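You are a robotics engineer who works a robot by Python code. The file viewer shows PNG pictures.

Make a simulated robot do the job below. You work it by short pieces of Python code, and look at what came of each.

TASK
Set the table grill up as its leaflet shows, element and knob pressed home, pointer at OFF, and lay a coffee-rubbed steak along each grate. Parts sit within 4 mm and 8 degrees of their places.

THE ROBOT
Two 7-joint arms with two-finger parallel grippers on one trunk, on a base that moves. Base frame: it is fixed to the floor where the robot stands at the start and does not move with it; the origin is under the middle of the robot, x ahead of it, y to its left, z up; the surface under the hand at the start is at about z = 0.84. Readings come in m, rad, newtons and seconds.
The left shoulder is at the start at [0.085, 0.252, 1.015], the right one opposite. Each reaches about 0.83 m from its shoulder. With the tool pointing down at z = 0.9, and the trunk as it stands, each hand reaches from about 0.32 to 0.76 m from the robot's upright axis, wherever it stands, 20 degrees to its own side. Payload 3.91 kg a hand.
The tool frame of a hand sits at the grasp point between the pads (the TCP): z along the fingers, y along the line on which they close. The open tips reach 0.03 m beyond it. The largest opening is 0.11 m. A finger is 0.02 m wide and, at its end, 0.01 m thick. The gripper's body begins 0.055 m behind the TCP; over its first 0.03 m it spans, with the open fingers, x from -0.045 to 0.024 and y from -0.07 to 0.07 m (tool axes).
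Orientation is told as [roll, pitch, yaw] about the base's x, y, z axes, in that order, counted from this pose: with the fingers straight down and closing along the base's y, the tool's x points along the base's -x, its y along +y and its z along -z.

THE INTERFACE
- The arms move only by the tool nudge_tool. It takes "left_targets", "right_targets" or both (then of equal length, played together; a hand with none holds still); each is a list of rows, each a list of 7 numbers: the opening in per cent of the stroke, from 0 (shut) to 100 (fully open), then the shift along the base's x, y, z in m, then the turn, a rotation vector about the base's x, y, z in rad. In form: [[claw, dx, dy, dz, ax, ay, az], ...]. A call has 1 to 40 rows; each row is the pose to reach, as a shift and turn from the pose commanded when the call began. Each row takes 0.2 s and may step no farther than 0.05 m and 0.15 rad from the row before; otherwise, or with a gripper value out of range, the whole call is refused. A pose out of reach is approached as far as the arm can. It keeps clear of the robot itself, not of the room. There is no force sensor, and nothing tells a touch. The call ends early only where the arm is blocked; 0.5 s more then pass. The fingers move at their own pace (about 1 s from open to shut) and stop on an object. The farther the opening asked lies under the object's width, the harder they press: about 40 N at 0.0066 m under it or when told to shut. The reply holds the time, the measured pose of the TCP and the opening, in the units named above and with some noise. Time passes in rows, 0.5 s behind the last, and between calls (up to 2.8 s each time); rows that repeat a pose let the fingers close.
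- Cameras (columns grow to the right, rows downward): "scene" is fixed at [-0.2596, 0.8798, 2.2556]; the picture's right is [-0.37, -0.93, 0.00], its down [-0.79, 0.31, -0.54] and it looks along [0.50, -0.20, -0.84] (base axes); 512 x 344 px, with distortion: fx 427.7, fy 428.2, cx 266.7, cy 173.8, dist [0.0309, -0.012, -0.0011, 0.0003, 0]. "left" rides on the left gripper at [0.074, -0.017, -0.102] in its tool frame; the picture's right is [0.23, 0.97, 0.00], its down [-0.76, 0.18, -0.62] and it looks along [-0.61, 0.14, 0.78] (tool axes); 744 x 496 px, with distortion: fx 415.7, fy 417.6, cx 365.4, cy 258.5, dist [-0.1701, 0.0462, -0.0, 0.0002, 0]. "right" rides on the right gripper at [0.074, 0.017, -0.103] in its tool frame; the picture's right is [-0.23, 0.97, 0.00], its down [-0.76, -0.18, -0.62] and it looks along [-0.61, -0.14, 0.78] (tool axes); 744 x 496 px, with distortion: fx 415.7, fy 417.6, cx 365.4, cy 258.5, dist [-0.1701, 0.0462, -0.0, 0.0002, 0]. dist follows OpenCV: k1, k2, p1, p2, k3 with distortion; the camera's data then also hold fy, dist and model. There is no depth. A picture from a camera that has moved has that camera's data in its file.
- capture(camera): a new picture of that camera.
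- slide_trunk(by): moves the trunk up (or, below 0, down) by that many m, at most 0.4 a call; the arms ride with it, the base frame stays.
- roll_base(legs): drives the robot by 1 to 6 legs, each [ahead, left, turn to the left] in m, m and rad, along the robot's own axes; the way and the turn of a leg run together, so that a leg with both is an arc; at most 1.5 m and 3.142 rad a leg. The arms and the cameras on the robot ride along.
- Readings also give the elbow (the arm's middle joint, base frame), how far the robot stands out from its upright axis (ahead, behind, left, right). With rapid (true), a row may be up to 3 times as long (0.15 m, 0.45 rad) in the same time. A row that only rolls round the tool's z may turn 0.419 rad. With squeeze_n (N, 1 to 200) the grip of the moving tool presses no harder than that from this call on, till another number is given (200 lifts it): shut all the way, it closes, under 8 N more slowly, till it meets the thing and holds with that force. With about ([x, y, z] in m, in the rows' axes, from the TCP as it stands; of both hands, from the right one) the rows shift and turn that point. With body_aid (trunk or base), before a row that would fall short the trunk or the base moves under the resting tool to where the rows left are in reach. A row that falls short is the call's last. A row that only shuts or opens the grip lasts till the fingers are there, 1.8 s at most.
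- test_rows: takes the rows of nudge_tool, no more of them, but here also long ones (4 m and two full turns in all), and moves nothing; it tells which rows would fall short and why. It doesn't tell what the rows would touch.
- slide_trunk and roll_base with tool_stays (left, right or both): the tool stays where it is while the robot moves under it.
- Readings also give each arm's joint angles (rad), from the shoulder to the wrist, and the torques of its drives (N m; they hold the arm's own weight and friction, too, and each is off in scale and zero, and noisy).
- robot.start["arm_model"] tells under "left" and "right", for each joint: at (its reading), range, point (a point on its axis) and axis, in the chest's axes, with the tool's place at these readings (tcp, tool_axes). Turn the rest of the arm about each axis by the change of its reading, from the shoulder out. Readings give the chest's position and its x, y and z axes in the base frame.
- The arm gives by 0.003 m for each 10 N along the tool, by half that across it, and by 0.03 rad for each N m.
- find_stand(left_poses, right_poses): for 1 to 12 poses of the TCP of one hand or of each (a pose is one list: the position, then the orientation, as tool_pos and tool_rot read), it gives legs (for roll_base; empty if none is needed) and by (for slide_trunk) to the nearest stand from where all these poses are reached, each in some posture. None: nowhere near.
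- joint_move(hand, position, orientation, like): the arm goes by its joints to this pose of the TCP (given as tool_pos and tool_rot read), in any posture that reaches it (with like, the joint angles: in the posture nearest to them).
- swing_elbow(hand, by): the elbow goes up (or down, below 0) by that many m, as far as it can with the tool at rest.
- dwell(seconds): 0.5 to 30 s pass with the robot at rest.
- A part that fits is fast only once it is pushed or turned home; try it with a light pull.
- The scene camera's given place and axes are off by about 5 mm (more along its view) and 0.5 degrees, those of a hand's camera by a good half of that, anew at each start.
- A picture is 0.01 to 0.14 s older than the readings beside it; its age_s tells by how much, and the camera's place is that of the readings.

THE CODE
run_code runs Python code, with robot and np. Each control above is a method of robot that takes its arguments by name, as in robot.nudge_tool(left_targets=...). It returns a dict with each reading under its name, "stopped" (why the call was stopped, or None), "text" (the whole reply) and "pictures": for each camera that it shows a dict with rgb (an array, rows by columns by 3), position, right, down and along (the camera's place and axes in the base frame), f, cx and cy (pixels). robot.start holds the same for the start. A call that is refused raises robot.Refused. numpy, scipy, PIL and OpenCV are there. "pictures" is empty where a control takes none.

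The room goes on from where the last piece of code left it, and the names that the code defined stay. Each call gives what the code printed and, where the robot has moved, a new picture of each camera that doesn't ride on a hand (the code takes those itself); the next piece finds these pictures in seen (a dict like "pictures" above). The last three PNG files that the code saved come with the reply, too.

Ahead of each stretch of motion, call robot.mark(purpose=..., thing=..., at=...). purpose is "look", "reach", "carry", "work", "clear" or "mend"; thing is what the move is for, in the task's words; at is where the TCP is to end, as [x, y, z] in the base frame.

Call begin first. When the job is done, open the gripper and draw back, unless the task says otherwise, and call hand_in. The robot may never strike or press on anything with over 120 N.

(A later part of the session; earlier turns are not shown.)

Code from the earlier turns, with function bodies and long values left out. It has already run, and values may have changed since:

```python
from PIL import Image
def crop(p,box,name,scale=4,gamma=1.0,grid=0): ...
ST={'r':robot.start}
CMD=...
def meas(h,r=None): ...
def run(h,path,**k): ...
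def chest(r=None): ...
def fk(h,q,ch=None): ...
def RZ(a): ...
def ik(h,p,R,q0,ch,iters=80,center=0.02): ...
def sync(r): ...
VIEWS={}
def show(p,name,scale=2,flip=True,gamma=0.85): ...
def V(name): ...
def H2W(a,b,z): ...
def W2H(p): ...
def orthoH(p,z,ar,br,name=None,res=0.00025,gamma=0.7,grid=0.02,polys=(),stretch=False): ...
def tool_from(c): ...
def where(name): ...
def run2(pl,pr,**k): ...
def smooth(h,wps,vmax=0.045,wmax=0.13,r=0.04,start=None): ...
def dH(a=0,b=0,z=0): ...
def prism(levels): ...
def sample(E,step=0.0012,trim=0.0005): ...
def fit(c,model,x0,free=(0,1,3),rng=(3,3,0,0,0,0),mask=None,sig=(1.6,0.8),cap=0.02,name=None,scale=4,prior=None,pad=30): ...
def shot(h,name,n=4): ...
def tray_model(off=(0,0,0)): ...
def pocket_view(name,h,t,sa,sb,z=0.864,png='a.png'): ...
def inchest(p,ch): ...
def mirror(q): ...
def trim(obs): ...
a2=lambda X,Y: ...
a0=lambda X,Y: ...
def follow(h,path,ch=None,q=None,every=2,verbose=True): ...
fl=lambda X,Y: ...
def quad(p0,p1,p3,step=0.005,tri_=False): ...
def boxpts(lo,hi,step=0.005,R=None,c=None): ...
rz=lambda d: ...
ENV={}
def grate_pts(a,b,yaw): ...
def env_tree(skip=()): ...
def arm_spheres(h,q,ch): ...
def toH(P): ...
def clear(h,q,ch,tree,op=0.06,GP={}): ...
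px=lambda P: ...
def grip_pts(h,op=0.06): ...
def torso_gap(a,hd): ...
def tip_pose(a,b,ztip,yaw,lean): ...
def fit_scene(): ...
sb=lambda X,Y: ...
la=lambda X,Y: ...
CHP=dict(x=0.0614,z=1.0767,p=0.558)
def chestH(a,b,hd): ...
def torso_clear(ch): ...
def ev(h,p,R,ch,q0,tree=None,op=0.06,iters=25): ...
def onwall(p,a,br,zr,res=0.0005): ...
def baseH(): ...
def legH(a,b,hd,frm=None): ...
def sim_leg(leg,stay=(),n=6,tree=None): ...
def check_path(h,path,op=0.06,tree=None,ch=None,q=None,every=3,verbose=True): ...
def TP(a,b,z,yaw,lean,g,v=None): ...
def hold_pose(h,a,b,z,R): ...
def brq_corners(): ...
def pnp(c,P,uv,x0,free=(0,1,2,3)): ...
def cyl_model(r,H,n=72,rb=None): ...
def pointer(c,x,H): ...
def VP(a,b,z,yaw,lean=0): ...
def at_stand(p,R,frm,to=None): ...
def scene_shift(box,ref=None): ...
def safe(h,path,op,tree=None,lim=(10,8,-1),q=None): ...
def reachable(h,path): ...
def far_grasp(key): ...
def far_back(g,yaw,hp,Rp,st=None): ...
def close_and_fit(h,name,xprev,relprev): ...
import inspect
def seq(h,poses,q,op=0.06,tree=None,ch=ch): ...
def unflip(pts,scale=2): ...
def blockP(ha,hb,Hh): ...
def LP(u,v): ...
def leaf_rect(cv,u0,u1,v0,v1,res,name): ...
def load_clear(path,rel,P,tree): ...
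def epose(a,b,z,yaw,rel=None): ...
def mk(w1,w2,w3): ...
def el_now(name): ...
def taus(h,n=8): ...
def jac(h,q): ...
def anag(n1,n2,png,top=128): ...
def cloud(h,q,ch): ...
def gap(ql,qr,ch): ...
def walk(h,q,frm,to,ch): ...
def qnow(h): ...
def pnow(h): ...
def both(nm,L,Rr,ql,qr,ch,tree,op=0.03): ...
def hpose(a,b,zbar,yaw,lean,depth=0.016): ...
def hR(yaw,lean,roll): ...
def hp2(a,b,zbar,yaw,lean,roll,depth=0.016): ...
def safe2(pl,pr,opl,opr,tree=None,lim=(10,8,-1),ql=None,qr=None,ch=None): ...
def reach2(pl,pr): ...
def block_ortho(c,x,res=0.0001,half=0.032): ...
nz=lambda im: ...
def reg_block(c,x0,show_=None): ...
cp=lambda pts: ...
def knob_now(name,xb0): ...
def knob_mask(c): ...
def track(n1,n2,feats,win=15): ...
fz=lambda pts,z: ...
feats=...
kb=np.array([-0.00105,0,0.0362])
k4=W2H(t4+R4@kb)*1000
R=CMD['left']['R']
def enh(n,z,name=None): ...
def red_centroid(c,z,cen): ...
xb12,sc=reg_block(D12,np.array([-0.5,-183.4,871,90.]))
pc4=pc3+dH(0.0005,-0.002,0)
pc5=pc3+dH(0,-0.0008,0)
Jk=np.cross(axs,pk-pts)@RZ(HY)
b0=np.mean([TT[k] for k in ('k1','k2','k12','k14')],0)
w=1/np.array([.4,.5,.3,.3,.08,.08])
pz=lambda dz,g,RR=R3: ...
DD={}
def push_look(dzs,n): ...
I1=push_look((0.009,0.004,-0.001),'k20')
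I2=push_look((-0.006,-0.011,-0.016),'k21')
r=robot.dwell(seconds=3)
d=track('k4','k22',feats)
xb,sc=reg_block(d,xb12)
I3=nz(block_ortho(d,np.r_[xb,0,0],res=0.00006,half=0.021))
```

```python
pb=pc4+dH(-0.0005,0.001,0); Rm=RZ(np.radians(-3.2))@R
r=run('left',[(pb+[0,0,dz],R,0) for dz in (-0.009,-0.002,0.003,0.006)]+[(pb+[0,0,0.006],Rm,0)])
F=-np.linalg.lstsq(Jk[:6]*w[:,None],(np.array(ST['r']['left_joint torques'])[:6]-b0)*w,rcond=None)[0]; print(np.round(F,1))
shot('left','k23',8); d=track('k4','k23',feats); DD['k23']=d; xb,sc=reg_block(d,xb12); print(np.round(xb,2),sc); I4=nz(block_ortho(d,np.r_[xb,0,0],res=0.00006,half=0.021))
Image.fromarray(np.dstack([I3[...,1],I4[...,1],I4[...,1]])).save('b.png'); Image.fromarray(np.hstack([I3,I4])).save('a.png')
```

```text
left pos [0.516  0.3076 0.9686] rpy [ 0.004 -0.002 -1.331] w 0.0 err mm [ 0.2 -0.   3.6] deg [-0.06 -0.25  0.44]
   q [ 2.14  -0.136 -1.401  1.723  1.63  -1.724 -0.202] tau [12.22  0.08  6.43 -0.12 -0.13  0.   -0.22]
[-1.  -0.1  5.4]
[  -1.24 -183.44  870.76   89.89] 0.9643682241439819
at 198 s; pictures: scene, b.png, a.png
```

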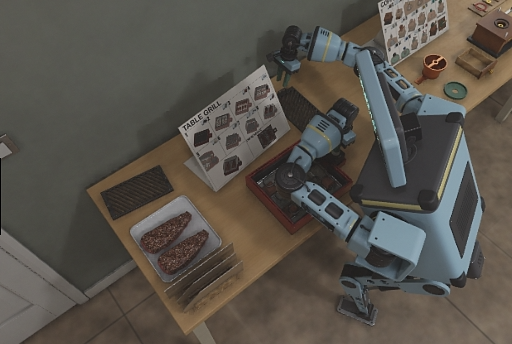

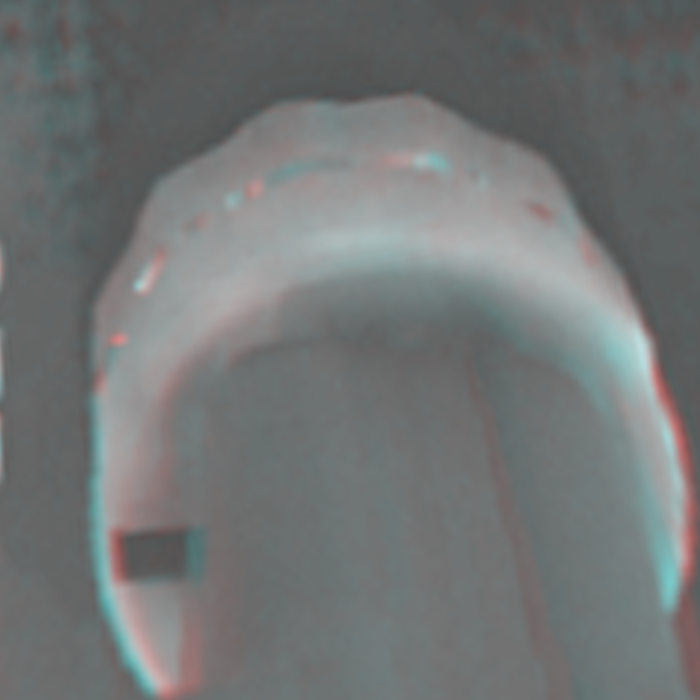

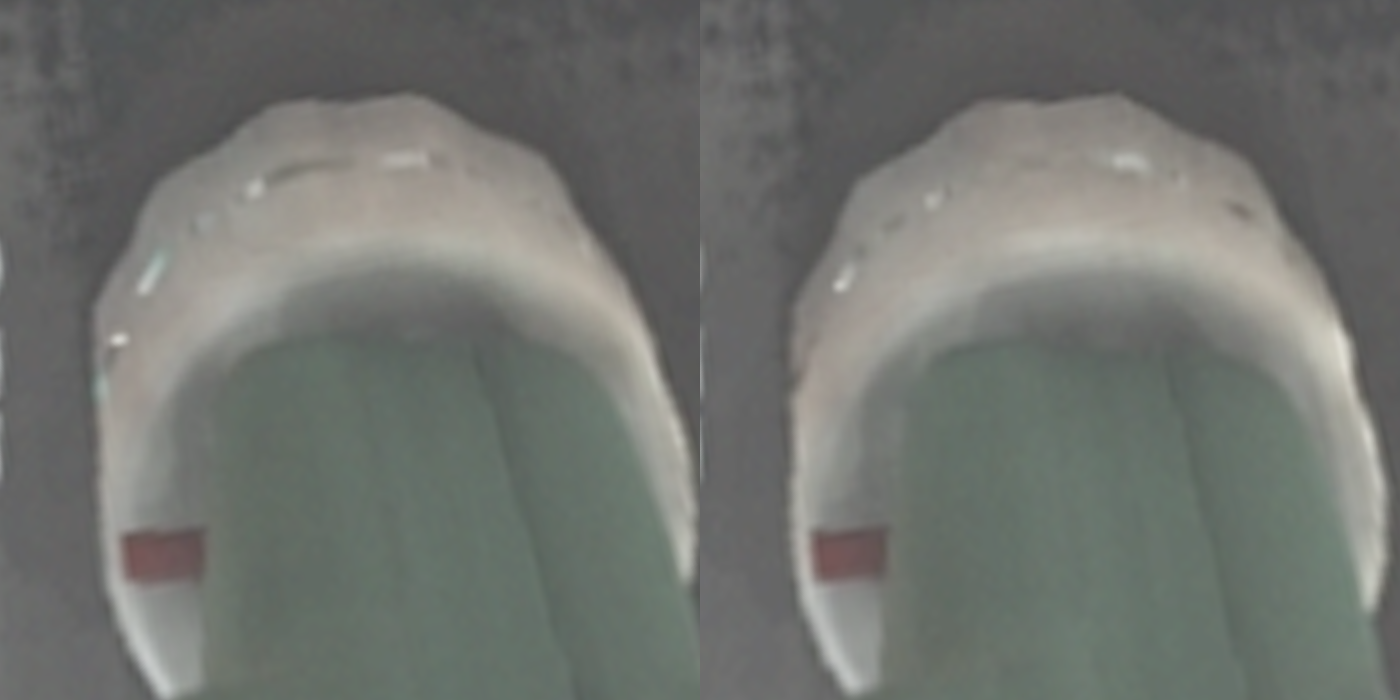

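```python
r=run('left',[(pb+[0,0,dz],Rm,0) for dz in (-0.002,-0.010,-0.017,-0.021,-0.0235)]); print(r['stopped'])
F=-np.linalg.lstsq(Jk[:6]*w[:,None],(np.array(ST['r']['left_joint torques'])[:6]-b0)*w,rcond=None)[0]; print(np.round(F,1))
shot('left','k24',8); d=track('k4','k24',feats); xb,sc=reg_block(d,xb12); print(np.round(xb,2),sc,np.round(W2H(tool_from(d)[0])*1000,2),np.round(W2H(tool_from(DD['k23'])[0])*1000,2)); I5=nz(block_ortho(d,np.r_[xb,0,0],res=0.00006,half=0.021))
Image.fromarray(np.dstack([I4[...,1],I5[...,1],I5[...,1]])).save('b.png')
```

```text
STOPPED: stopped in row 5 (left hand): the arm was blocked; the commanded pose is now the measured one
left pos [0.5178 0.3061 0.9681] rpy [ 0.015 -0.009 -1.332] w 0.0 err mm [ 2.  -1.5 32.6] deg [-0.3  -0.96  0.39]
   q [ 2.135 -0.136 -1.396  1.724  1.616 -1.724 -0.202] tau [12.65  0.98  6.61  0.2   0.15 -0.38 -0.22]
stopped in row 5 (left hand): the arm was blocked; the commanded pose is now the measured one
[ 0.4 -1.7  3.7]
[  -1.2  -183.37  870.88   89.9 ] 0.9646406769752502 [  -0.18 -182.08  971.46] [  -1.04 -181.38  971.39]
at 199 s; pictures: scene, b.png
```

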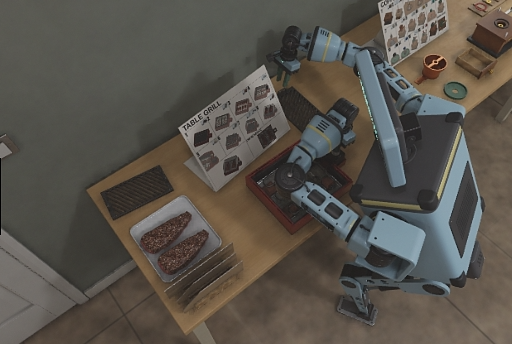

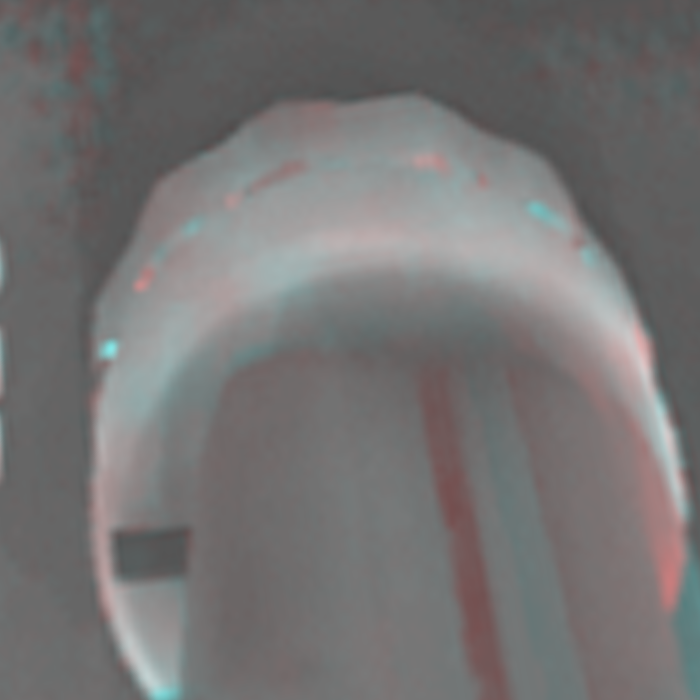

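```python
print(r['text'][:400])
p,Rr=meas('left',r); CMD['left']=dict(p=p.copy(),R=Rr.copy(),g=0)
R3=RZ(np.radians(2.0))@R; pc6=pc5+dH(0,-0.0003,0)
pz=lambda dz,g,RR=R3:(pc6+[0,0,dz],RR,g)
r=run('left',[pz(0.014,0,R),pz(0.014,36,R),pz(0.014,36),pz(0.014,36),pz(0.014,36),pz(0.004,36),pz(-0.004,36)])
shot('left','k25',8)
r=run('left',[pz(-0.004,0)],squeeze_n=1)
shot('left','k26',8)
for n in ('k25','k26'):
    d=track('k4',n,feats); t,Rr=tool_from(d); print(n,'tool vs k4',np.round(W2H(t+Rr@kb)*1000-k4,2),'res',np.round(np.median(track.res),2),np.round(red_centroid(d,0.9396,(-0.0007,-0.1825)),2))
anag('k25','k26','a.png')
```

```text
t: 199.1
left_tool_pos: [0.5178, 0.3061, 0.9681]
left_tool_rot: [0.015, -0.009, -1.332]
left_gripper_width: 0.0
left_joint angles: [2.135, -0.136, -1.396, 1.724, 1.616, -1.724, -0.202]
left_joint torques: [12.65, 0.98, 6.61, 0.2, 0.15, -0.38, -0.22]
left_elbow: [0.3589, 0.5691, 1.1044]
right_tool_pos: [0.9258, 0.3521, 0.9487]
right_tool_rot: [0.002, 0.212, -1.259]
right_gripper_width: 0.0311
right
left pos [0.5179 0.3089 0.9529] rpy [-0.003  0.006 -1.248] w 0.0391 err mm [ 2.1  1.4 -2.1] deg [ 0.27  0.27 -0.  ]
   q [ 2.135 -0.133 -1.445  1.721  1.627 -1.689 -0.127] tau [13.5   0.82  8.58  0.66  0.04  0.02 -0.13]
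left pos [0.5157 0.3097 0.9547] rpy [-0.005  0.004 -1.248] w 0.033 err mm [-0.1  2.2 -0.3] deg [ 0.13  0.34 -0.  ]
   q [ 2.135 -0.129 -1.445  1.723  1.628 -1.689 -0.126] tau [14.41  1.26  8.34 -0.65 -0.32 -0.32 -0.14]
k25 tool vs k4 [ 1.06  1.25 -1.61] res 0.28 [  -3.75 -183.17  183.07]
k26 tool vs k4 [ 0.38  1.59 -1.62] res 0.25 [  -3.7  -183.15  183.57]
at 208 s; pictures: scene, a.png
```

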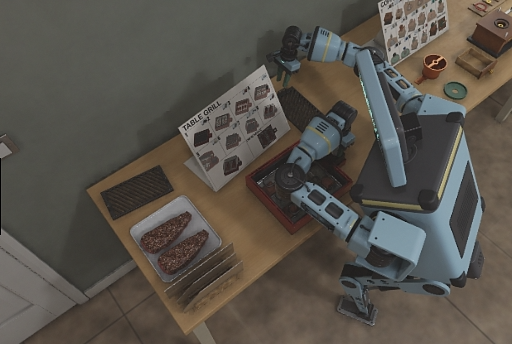

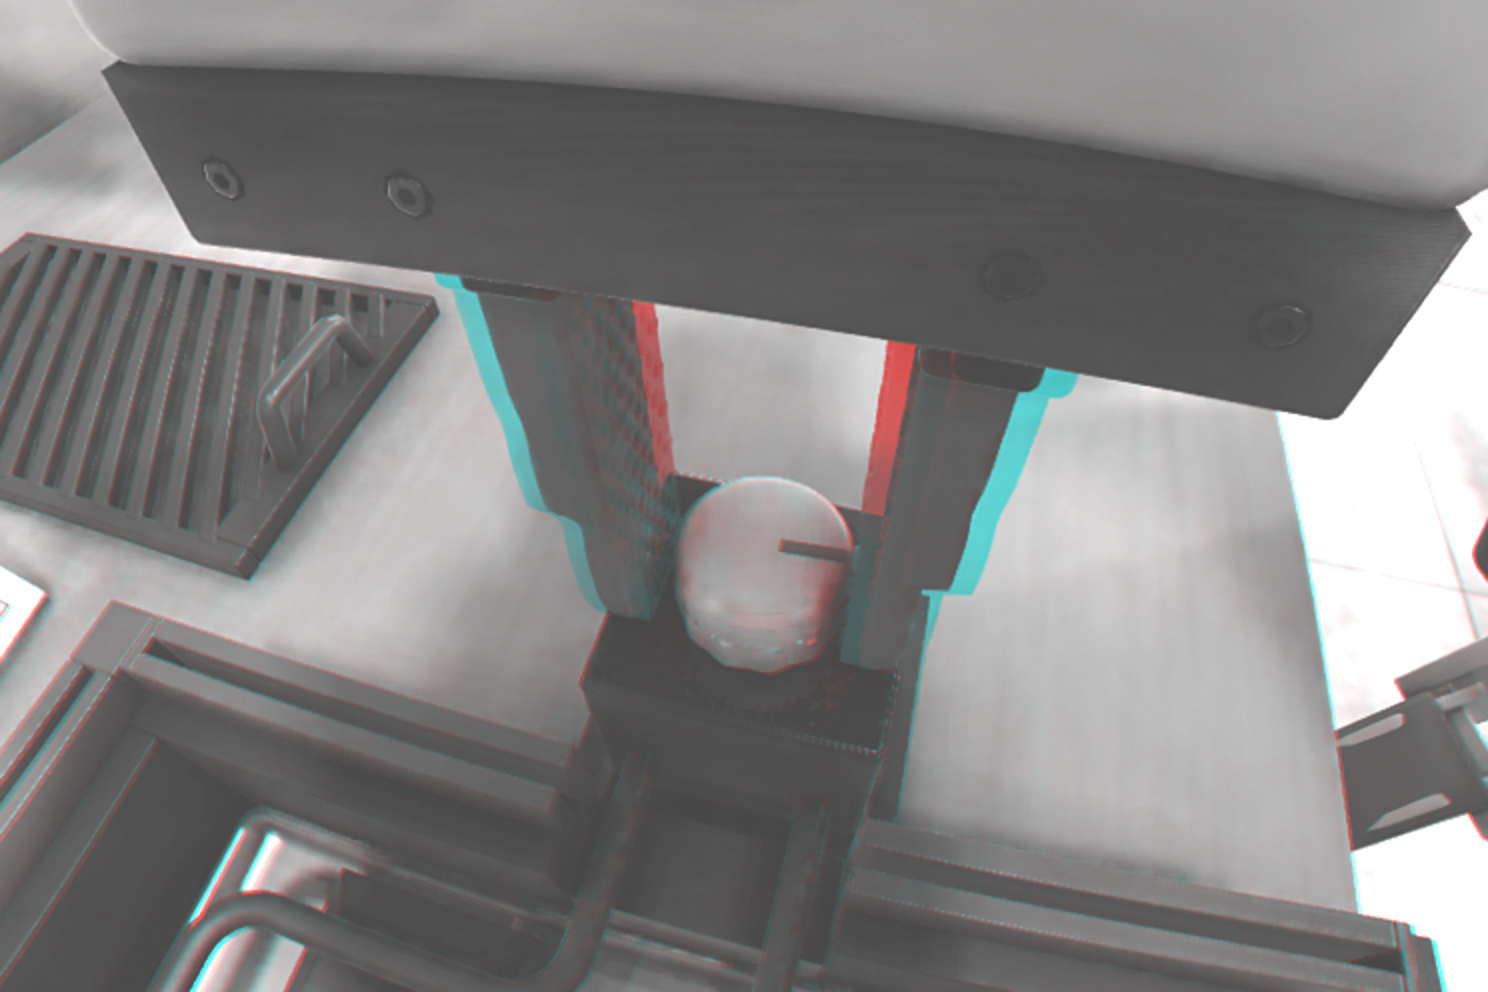

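```python
pc7=pc6+dH(-0.0012,-0.001,0)
r=run('left',[(pc7+[0,0,-0.004],R3,0)]*3)
shot('left','k27',8)
r=run('left',[(pc7+[0,0,-0.002],R3,0),(pc7+[0,0,0.0005],R3,0)])
shot('left','k28',8)
for n in ('k27','k28'):
    d=track('k4',n,feats); t,Rr=tool_from(d); print(n,'tool vs k4',np.round(W2H(t+Rr@kb)*1000-k4,2),'res',np.round(np.median(track.res),2),np.round(red_centroid(d,0.9396,(-0.0007,-0.1825)),2))
anag('k27','k28','a.png')
```

```text
left pos [0.5165 0.3099 0.9521] rpy [-0.005  0.004 -1.246] w 0.0317 err mm [ 1.5  3.7 -2.9] deg [0.13 0.34 0.11]
   q [ 2.135 -0.131 -1.445  1.724  1.627 -1.691 -0.122] tau [13.49  0.43  8.47  0.05  0.18  0.02 -0.11]
left pos [0.516  0.3075 0.9575] rpy [-0.004  0.006 -1.247] w 0.0315 err mm [ 1.   1.3 -2. ] deg [0.25 0.33 0.05]
   q [ 2.14  -0.134 -1.44   1.723  1.632 -1.696 -0.12 ] tau [15.06 -1.06  9.78 -0.03  0.4   0.11 -0.18]
k27 tool vs k4 [-0.02  1.25 -1.66] res 0.21 [  -3.65 -183.09  183.89]
k28 tool vs k4 [-0.14  0.87  1.22] res 0.24 [  -3.75 -183.06  182.36]
at 212 s; pictures: scene, a.png
```

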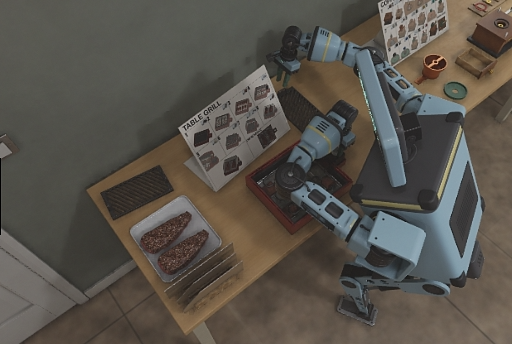

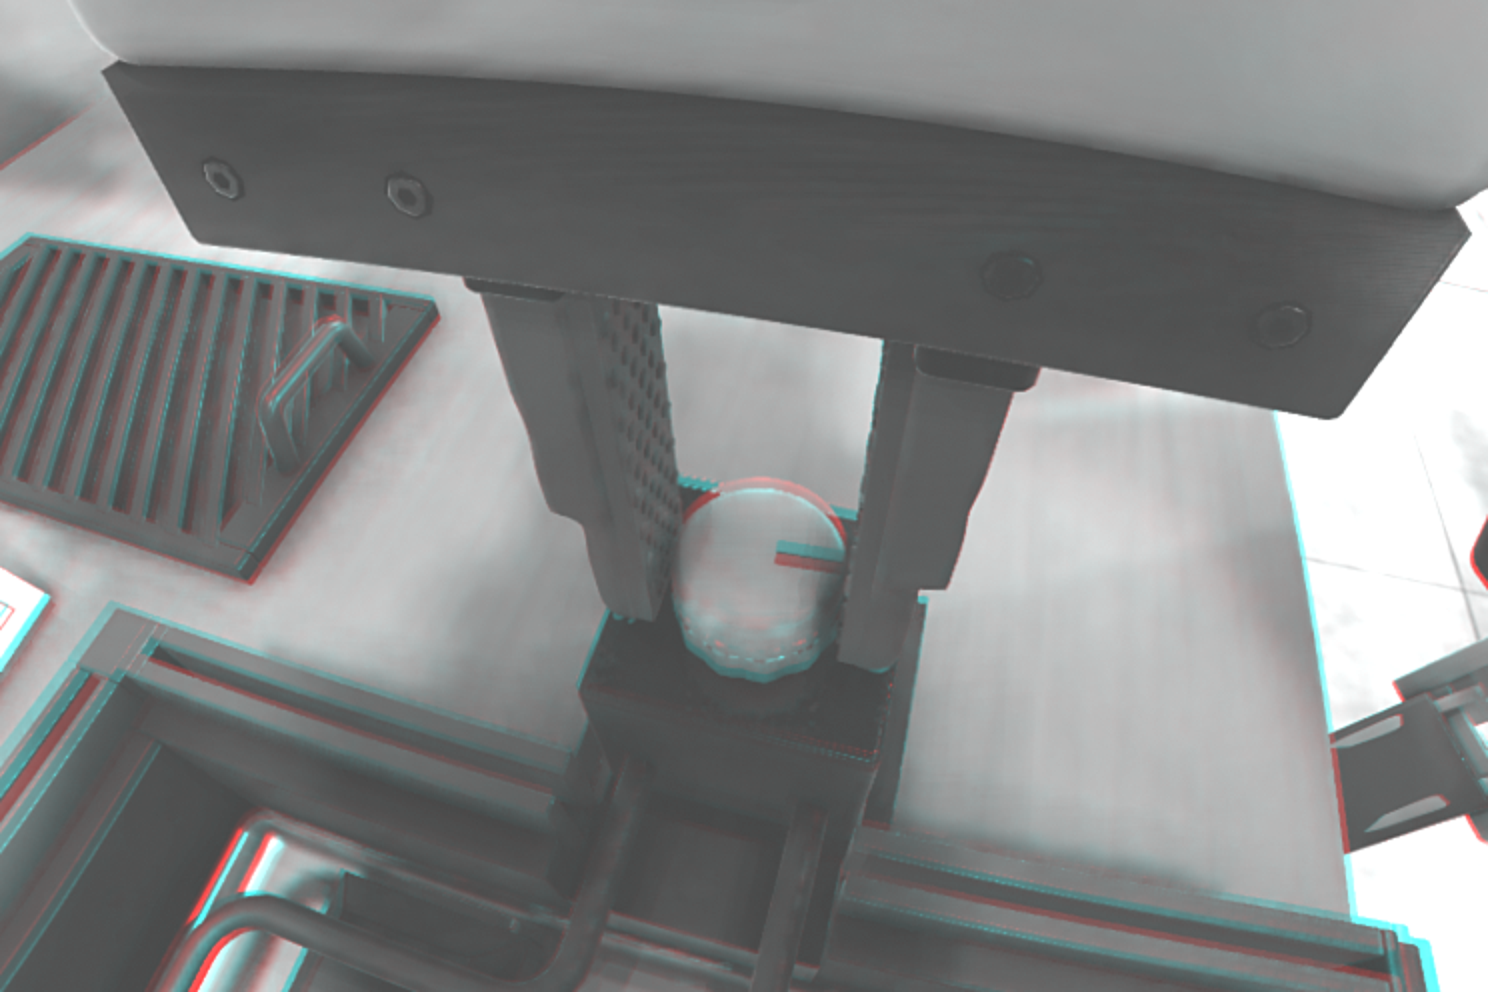

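```python
robot.mark(purpose='clear',thing='knob',at=(pc7+[0,0,0.05]).tolist())
r=run('left',[(pc7+[0,0,0.0],R3,40)]*3+[(pc7+[0,0,0.012],R3,40),(pc7+[0,0,0.03],R3,40),(pc7+[0,0,0.05],R3,36)],squeeze_n=200)
shot('left','k29',8); where('k29'); d=V('k29'); xb,sc=reg_block(d,xb12); print(np.round(xb,2),sc)
print(np.round(red_centroid(d,0.9396+(xb[2]-870.7)/1000,((xb[0]+0.2)/1000,(xb[1]+1.0)/1000)),2))
Image.fromarray(nz(block_ortho(d,np.r_[xb,0,0]))).save('a.png')
shot('right','g2',6); where('g2')
orthoH(V('g2'),0.852,(0.15,0.43),(-0.34,-0.17),'b.png',res=0.00022,grid=0.02,gamma=0.55)
orthoH(V('k29'),0.854,(0.15,0.43),(-0.34,-0.17),'c.png',res=0.00022,grid=0.02,gamma=0.55);
```

```text
left pos [0.5166 0.308  1.0088] rpy [-0.005  0.005 -1.248] w 0.0398 err mm [ 1.6  1.8 -0.2] deg [ 0.18  0.36 -0.  ]
   q [ 2.211 -0.147 -1.344  1.681  1.71  -1.772 -0.129] tau [13.96  0.61  8.45 -0.24  0.21 -0.1  -0.07]
k29 tool(cam) H [  -0.7 -180.1 1010.6] rpy [ -0.35   0.2  -89.6 ] minus reading [-0.1  1.   1.8] minus cmd [2.  2.2 1.6]
[  -1.37 -183.12  869.36   89.84] 0.9752411842346191
[  -4.17 -182.91  183.07]
g2 tool(cam) H [ 404.6 -264.1  948.4] rpy [  0.04  12.01 -90.01] minus reading [ 0.2 -0.3  1.6] minus cmd [-0.4 -1.8  2.8]
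at 214 s; pictures: scene, a.png, b.png, c.png
```

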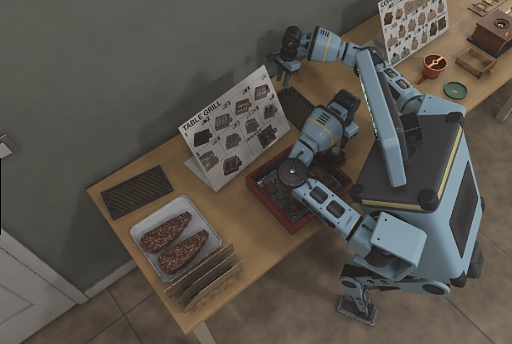

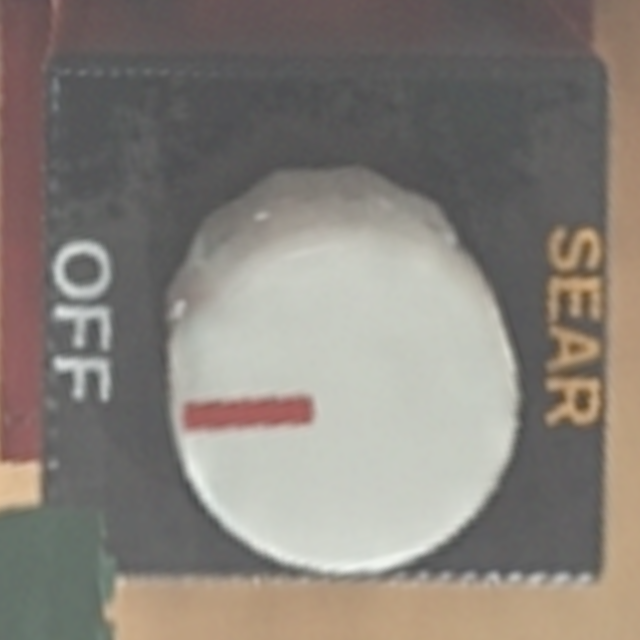

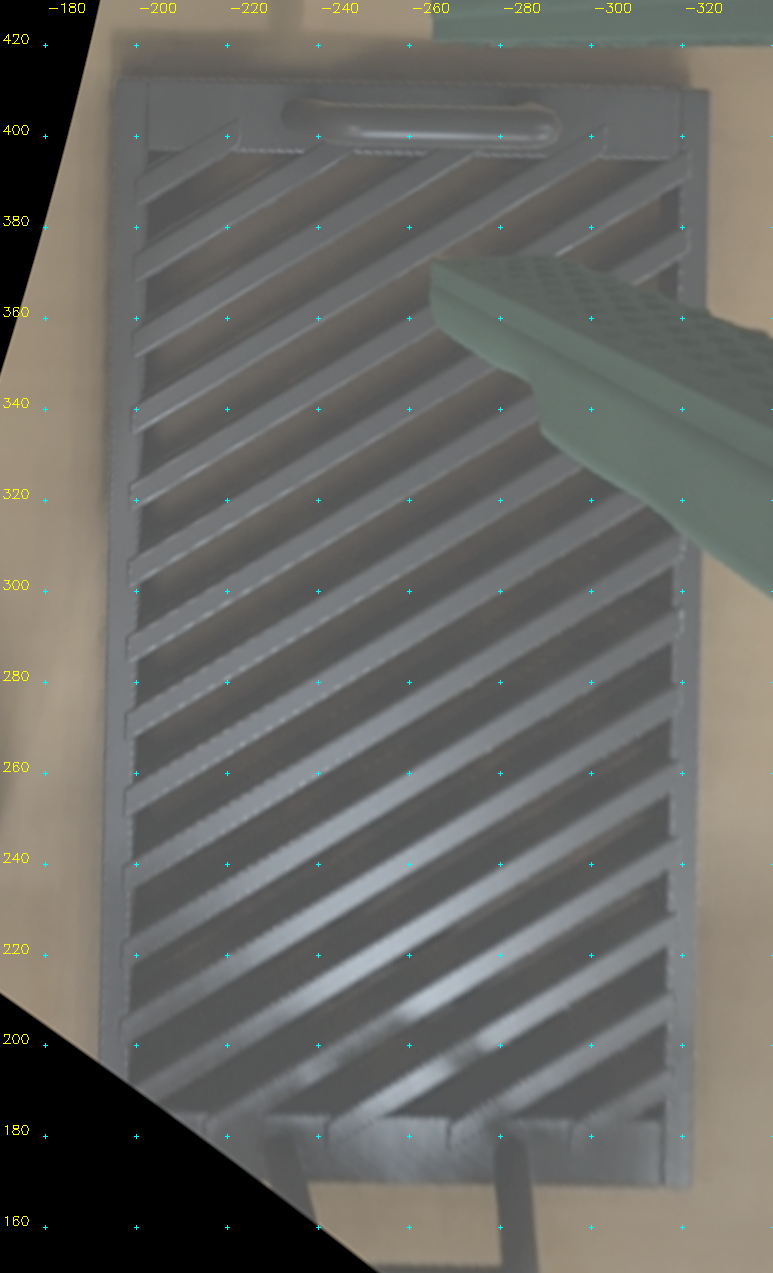

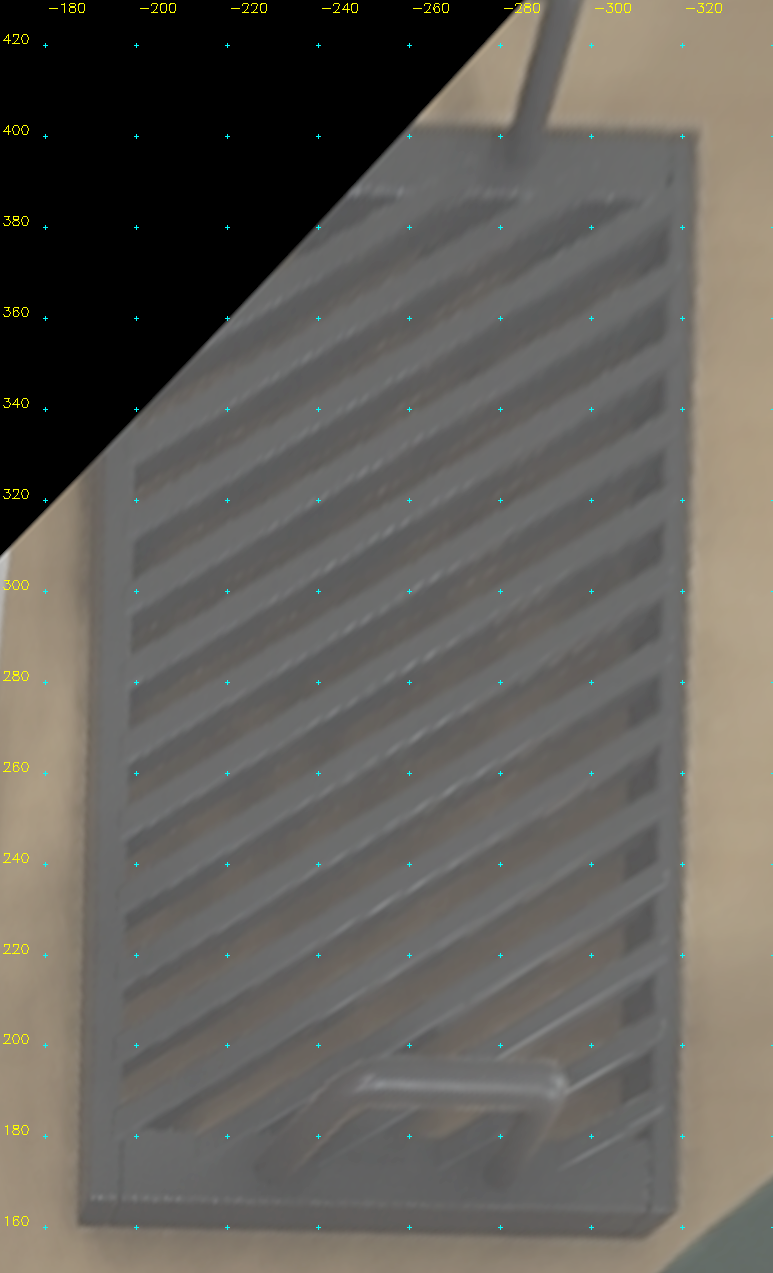

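```python
ENV['block']=np.vstack([boxpts((-0.0275,-0.2085,0.873),(0.0275,-0.1555,0.9185),0.006),boxpts((-0.016,-0.198,0.9185),(0.016,-0.166,0.938),0.005)])
TREE=env_tree(); T3=env_tree(('grateR',)); ch=chest(); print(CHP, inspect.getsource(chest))
GY=-0.9
for ll,rl in ((20,12),(18,16),(22,10)):
    hov=hp2(0.176,-0.256,0.925,-90+GY,ll,rl); pk=hp2(0.176,-0.256,0.876,-90+GY,ll,rl)
    path=smooth('left',[(H2W(0.09,-0.21,1.005),hR(-90,ll*0.6,rl*0.6),28),hov+(28,),pk+(28,0.02)],r=0.04)
    print(ll,rl,safe('left',path,0.031,tree=T3),np.round(safe.q,2),reachable('left',path))
```

```text
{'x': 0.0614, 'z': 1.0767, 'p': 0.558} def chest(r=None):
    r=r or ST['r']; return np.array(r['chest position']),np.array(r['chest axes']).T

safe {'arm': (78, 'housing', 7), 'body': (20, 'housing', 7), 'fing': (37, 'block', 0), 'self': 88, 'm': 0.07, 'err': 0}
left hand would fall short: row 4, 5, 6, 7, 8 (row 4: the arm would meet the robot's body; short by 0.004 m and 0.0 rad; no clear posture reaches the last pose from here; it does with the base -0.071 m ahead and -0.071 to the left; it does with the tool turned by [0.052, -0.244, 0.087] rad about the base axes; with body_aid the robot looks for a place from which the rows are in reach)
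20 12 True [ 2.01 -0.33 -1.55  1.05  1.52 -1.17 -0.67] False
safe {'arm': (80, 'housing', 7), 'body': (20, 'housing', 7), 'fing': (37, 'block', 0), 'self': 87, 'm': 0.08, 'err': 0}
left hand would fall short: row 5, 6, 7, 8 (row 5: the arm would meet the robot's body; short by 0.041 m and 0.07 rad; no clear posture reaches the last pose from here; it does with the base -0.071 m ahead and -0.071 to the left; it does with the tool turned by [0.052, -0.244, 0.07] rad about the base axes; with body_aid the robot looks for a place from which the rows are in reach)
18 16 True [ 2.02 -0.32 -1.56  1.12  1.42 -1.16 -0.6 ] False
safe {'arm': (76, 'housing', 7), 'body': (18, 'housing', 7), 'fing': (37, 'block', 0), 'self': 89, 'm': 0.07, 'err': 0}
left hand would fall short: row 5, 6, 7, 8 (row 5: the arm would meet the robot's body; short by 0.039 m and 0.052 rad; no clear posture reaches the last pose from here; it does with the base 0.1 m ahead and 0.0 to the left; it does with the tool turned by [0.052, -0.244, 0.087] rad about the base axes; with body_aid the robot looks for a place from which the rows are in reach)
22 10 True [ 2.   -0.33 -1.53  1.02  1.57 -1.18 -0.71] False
at 214 s; pictures: scene
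```

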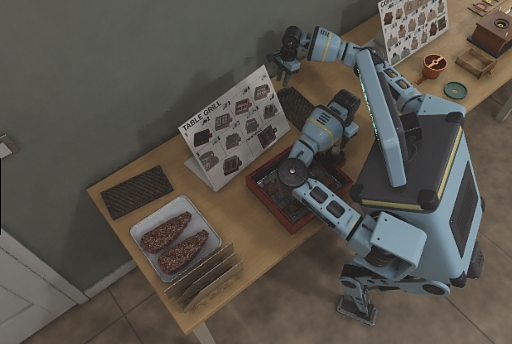

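```python
shot('scene','S5',6); S=VIEWS['S5']
crop(S,(300,230,512,344),'a.png',scale=6,gamma=0.6)
orthoH(V('k29'),0.06,(-0.45,0.1),(-0.95,-0.2),'b.png',res=0.0008,grid=0.05,gamma=0.6)
orthoH(S,0.06,(-0.85,0.1),(-0.8,0.75),'c.png',res=0.0012,grid=0.1,gamma=0.6)
print(baseH())
```

```text
[-0.3577 -0.2104 24.1697]
at 214 s; pictures: a.png, b.png, c.png
```

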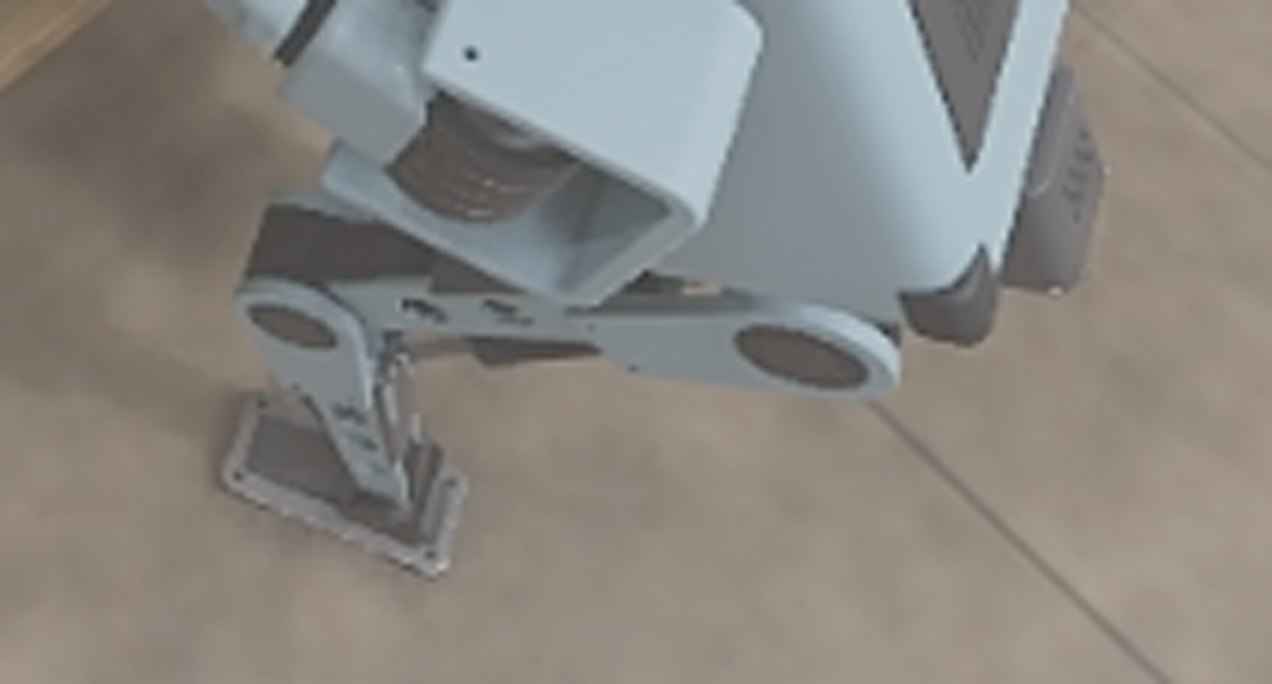

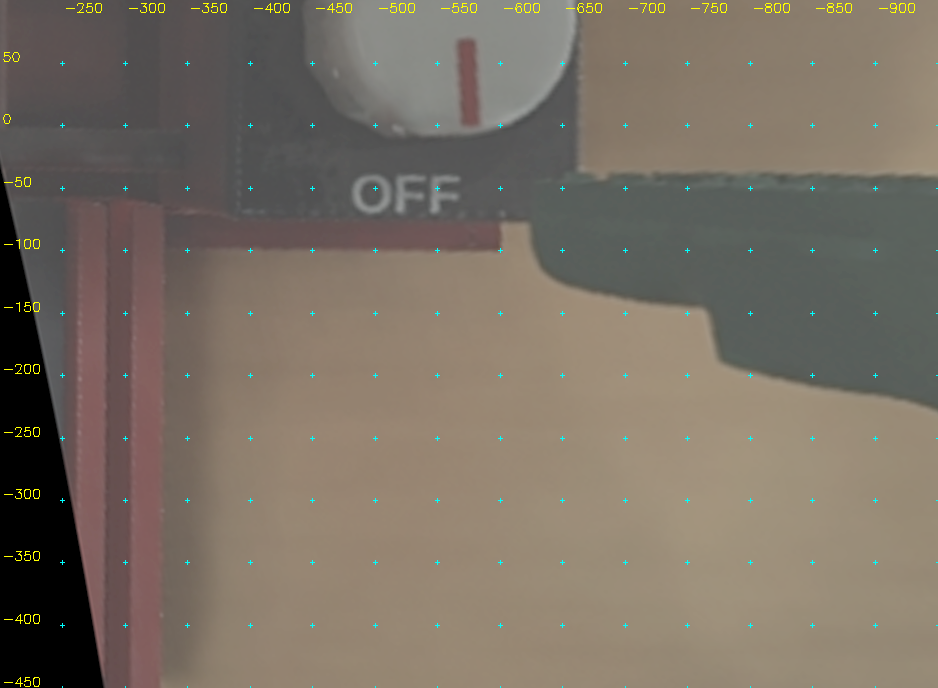

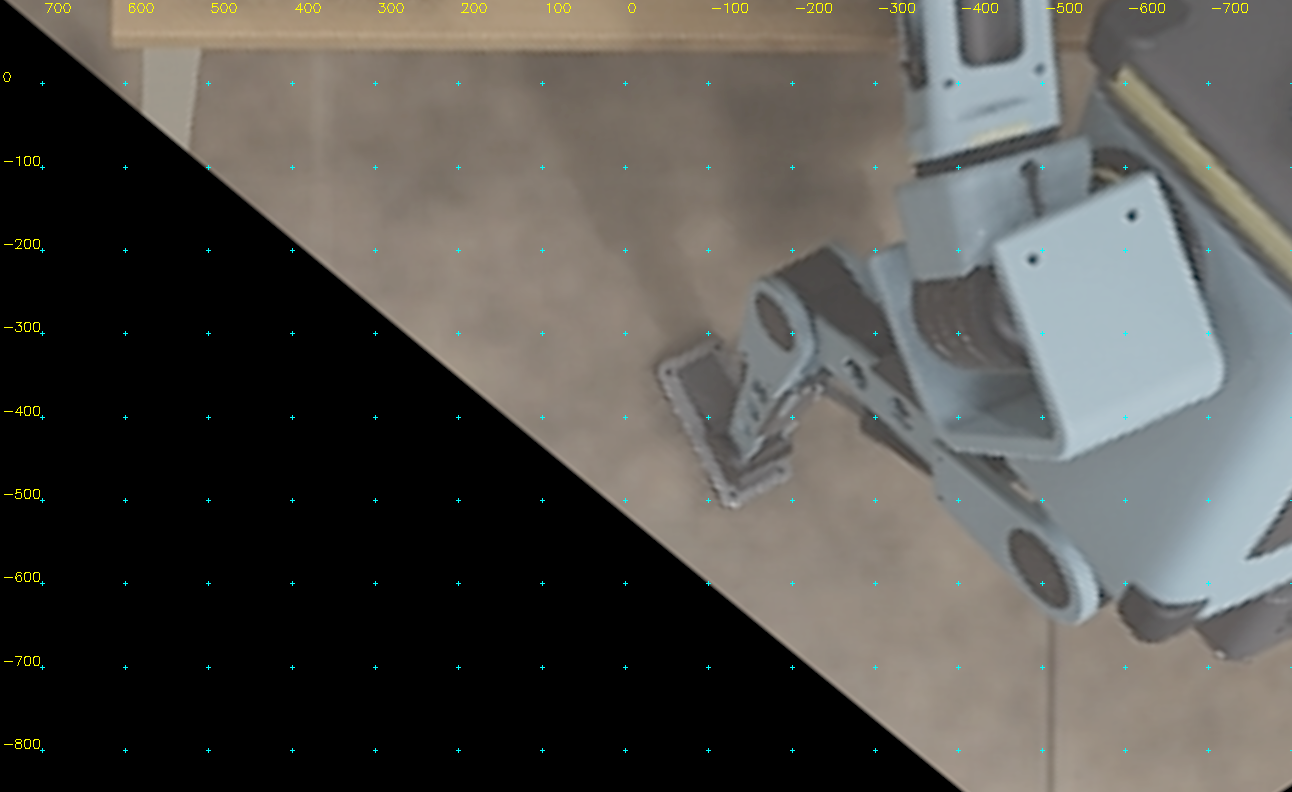

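```python
def upd_chp():
    c,Cx=chest(); b=baseH(); rel=rz(-b[2])@(W2H(c)-np.r_[b[:2],0]); CHP.update(x=float(rel[0]),z=float(c[2]),p=float(np.arcsin(-Cx[2,0]))); print(CHP)
upd_chp()
def score_seq(h,poses,q,ch,tree,op=0.025):
    out=[]
    for P in poses:
        f=fk(h,q,ch); q=walk(h,q,f[:2],P,ch); q,err,m,pts=ik(h,P[0],P[1],q,ch,iters=40); cl=clear(h,q,ch,tree,op)
        out.append(dict(err=err*1000,q1=q[1],q3=q[3],m=m,arm=cl['arm'][0],body=cl['body'][0],fing=cl['fing'][0],self=cl['self']))
    return out,q
def brief(o): return 'e%.0f q1 %.2f q3 %.2f..%.2f m%.2f A%d B%d F%d S%d'%(max(x['err'] for x in o),min(x['q1'] for x in o),min(x['q3'] for x in o),max(x['q3'] for x in o),min(x['m'] for x in o),min(x['arm'] for x in o),min(x['body'] for x in o),min(x['fing'] for x in o),min(x['self'] for x in o))
for G in ((-0.35,-0.38,25),(-0.35,-0.36,18),(-0.36,-0.40,20),(-0.345,-0.42,25)):
    chG=chestH(*G); print('stand',G,'torso',torso_clear(chG))
    for ll,rl in ((20,0),(12,0)):
        o,q=score_seq('left',[hp2(a,b,z,-90,ll,rl) for a,b,z in ((0.176,-0.257,0.876),(0.15,-0.257,0.975),(-0.1144,-0.067,0.975),(-0.1144,-0.067,0.94))],qnow('left'),chG,T3); print('   L',ll,rl,brief(o))
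    for ll,rl in ((-12,8),(-15,14)):
        o,q=score_seq('right',[hp2(a,b,z,-90,ll,rl) for a,b,z in ((0.405,-0.261,0.876),(0.38,-0.27,0.975),(0.1144,-0.067,0.975),(0.1144,-0.067,0.94))],qnow('right'),chG,T3); print('   R',ll,rl,brief(o))
```

```text
{'x': 0.054186389706217905, 'z': 1.1027, 'p': 0.5293819653216489}
stand (-0.35, -0.38, 25) torso (190, 74)
   L 20 0 e0 q1 -0.01 q3 1.13..2.34 m0.18 A81 B30 F8 S103
   L 12 0 e0 q1 -0.07 q3 1.10..2.37 m0.15 A94 B45 F9 S91
   R -12 8 e0 q1 0.02 q3 0.72..1.34 m0.42 A101 B46 F10 S186
   R -15 14 e0 q1 0.05 q3 0.94..1.45 m0.45 A109 B45 F10 S182
stand (-0.35, -0.36, 18) torso (170, 89)
   L 20 0 e0 q1 0.14 q3 1.31..2.47 m0.04 A82 B30 F8 S87
   L 12 0 e1 q1 0.08 q3 1.28..2.49 m0.02 A94 B45 F9 S72
   R -12 8 e0 q1 -0.09 q3 0.27..1.27 m0.24 A98 B46 F10 S178
   R -15 14 e0 q1 -0.06 q3 0.72..1.38 m0.34 A109 B45 F10 S171
stand (-0.36, -0.4, 20) torso (194, 93)
   L 20 0 e0 q1 0.15 q3 1.22..2.35 m0.16 A80 B30 F8 S124
   L 12 0 e0 q1 0.09 q3 1.21..2.39 m0.13 A94 B45 F9 S108
   R -12 8 e419 q1 -0.38 q3 0.05..0.05 m0.02 A100 B33 F22 S165
   R -15 14 e0 q1 -0.14 q3 0.44..1.20 m0.26 A109 B45 F10 S178
stand (-0.345, -0.42, 25) torso (200, 70)
   L 20 0 e0 q1 0.08 q3 1.18..2.29 m0.23 A79 B30 F8 S133
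   L 12 0 e0 q1 0.03 q3 1.17..2.33 m0.18 A94 B45 F9 S117
   R -12 8 e0 q1 -0.12 q3 0.52..1.14 m0.28 A100 B46 F10 S183
   R -15 14 e0 q1 -0.08 q3 0.81..1.26 m0.32 A109 B45 F10 S181
at 214 s; pictures: none, as the robot has not moved
```

```python
leg=legH(-0.350,-0.380,25); print(leg); sim_leg(leg,n=2)
robot.mark(purpose='reach',thing='grate',at=hp2(0.176,-0.257,0.876,-90+GY,18,0)[0].tolist())
r=robot.roll_base(legs=[leg]); print(r['stopped']); sync(r); print(baseH()); upd_chp()
LL,LR,RL,RR_=18,0,-12,8
hl=hp2(0.176,-0.257,0.915,-90+GY,LL,LR); hr=hp2(0.405,-0.261,0.915,-90+GY,RL,RR_)
pl=smooth('left',[(hl[0]+dH(-0.02,-0.01,0.04),hl[1],26),hl+(26,0.025)],r=0.03); pr=smooth('right',[(hr[0]+dH(0,-0.02,0.02),hr[1],26),hr+(26,0.025)],r=0.02)
print(safe2(pl,pr,0.03,0.03),reach2(pl,pr))
```

```text
[-0.06355841031856181, -0.15745598413449854, 0.01449157835756168]
base [-0.354 -0.295] 25 torso (162, 79)
     left [ 0.003 -0.263  1.009] {'arm': (156, 'housing'), 'body': (133, 'block'), 'fing': (70, 'block'), 'self': 65}
     right [ 0.408 -0.343  0.947] {'arm': (85, 'wall'), 'body': (80, 'wall'), 'fing': (61, 'grateR'), 'self': 314}
base [-0.35 -0.38] 25 torso (190, 74)
     left [ 0.007 -0.345  1.009] {'arm': (156, 'housing'), 'body': (169, 'block'), 'fing': (140, 'block'), 'self': 65}
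     right [ 0.412 -0.422  0.947] {'arm': (80, 'wall'), 'body': (75, 'wall'), 'fing': (84, 'wall'), 'self': 314}
None
[-0.3493 -0.3821 24.9145]
{'x': 0.0523296451336927, 'z': 1.1023, 'p': 0.5291502633585521}
safe gap 78
   left {'arm': (111, 'housing', 5), 'body': (73, 'housing', 5), 'fing': (24, 'grateR', 5), 'self': 109, 'm': 0.34, 'err': 0}
   right {'arm': (91, 'wall', 0), 'body': (38, 'leaflet', 4), 'fing': (21, 'grateR', 4), 'self': 265, 'm': 0.49, 'err': 0}
True True
at 217 s; pictures: scene
```

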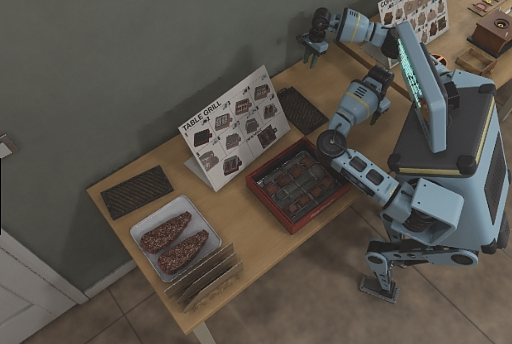

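```python
shot('scene','S6',8); orthoH(VIEWS['S6'],0.89,(-0.17,0.17),(-0.24,0.2),'c.png',res=0.0004,grid=0.05,gamma=0.55)
run2(pl,pr)
shot('left','gl1',6); shot('right','gr1',6); where('gl1'); where('gr1')
Eg=prism([(0.121,0.0649,-0.011),(0.121,0.0649,0.0)])
up_=np.array([0,0,1.])
for s in (1,-1): Eg.append((np.array([s*0.1052,-0.057,0]),np.array([s*0.1052,0.057,0]),up_,up_))
GM=sample(Eg,step=0.0015)
XG={}
for n,png in (('gl1','a.png'),('gr1','b.png')):
    XG[n]=fit(V(n),GM,(290.5,-259,852,-0.9),free=(0,1,2,3),rng=(3,3,3,0,0,0),name=png,scale=2,pad=60); print(n,np.round(XG[n],1),round(fit.score,2))
```

```text
left pos [0.7067 0.2966 0.9322] rpy [-0.003 -0.314 -1.273] w 0.0284 err mm [0.2 1.5 2. ] deg [-0.04  0.16 -0.09]
   q [ 2.016 -0.045 -1.354  1.103  1.639 -1.532 -0.881] tau [18.52 -0.76  7.38  1.99  0.24  0.26 -0.11]
right pos [0.9287 0.3546 0.929 ] rpy [ 0.142  0.208 -1.242] w 0.0288 err mm [ 2.8  1.1 -1.5] deg [0.02 0.05 0.05]
   q [ 2.098  0.298 -1.456  0.67  -1.618  1.393 -0.771] tau [24.    0.9   5.51  1.76 -0.06 -0.63 -0.13]
gl1 tool(cam) H [ 177.5 -249.9  934.8] rpy [ -0.23 -17.91 -90.95] minus reading [0.8 0.8 2.6] minus cmd [1.4 2.2 4.6]
gr1 tool(cam) H [ 405.8 -264.9  930. ] rpy [  8.18  11.78 -88.99] minus reading [ 0.  -0.7  1. ] minus cmd [ 3.  -0.6 -0.5]
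gl1 [ 289.9 -258.2  850.5   -1.     0.     0. ] 0.77
gr1 [ 290.5 -259.4  852.4   -0.9    0.     0. ] 0.75
at 218 s; pictures: scene, c.png, a.png, b.png
```

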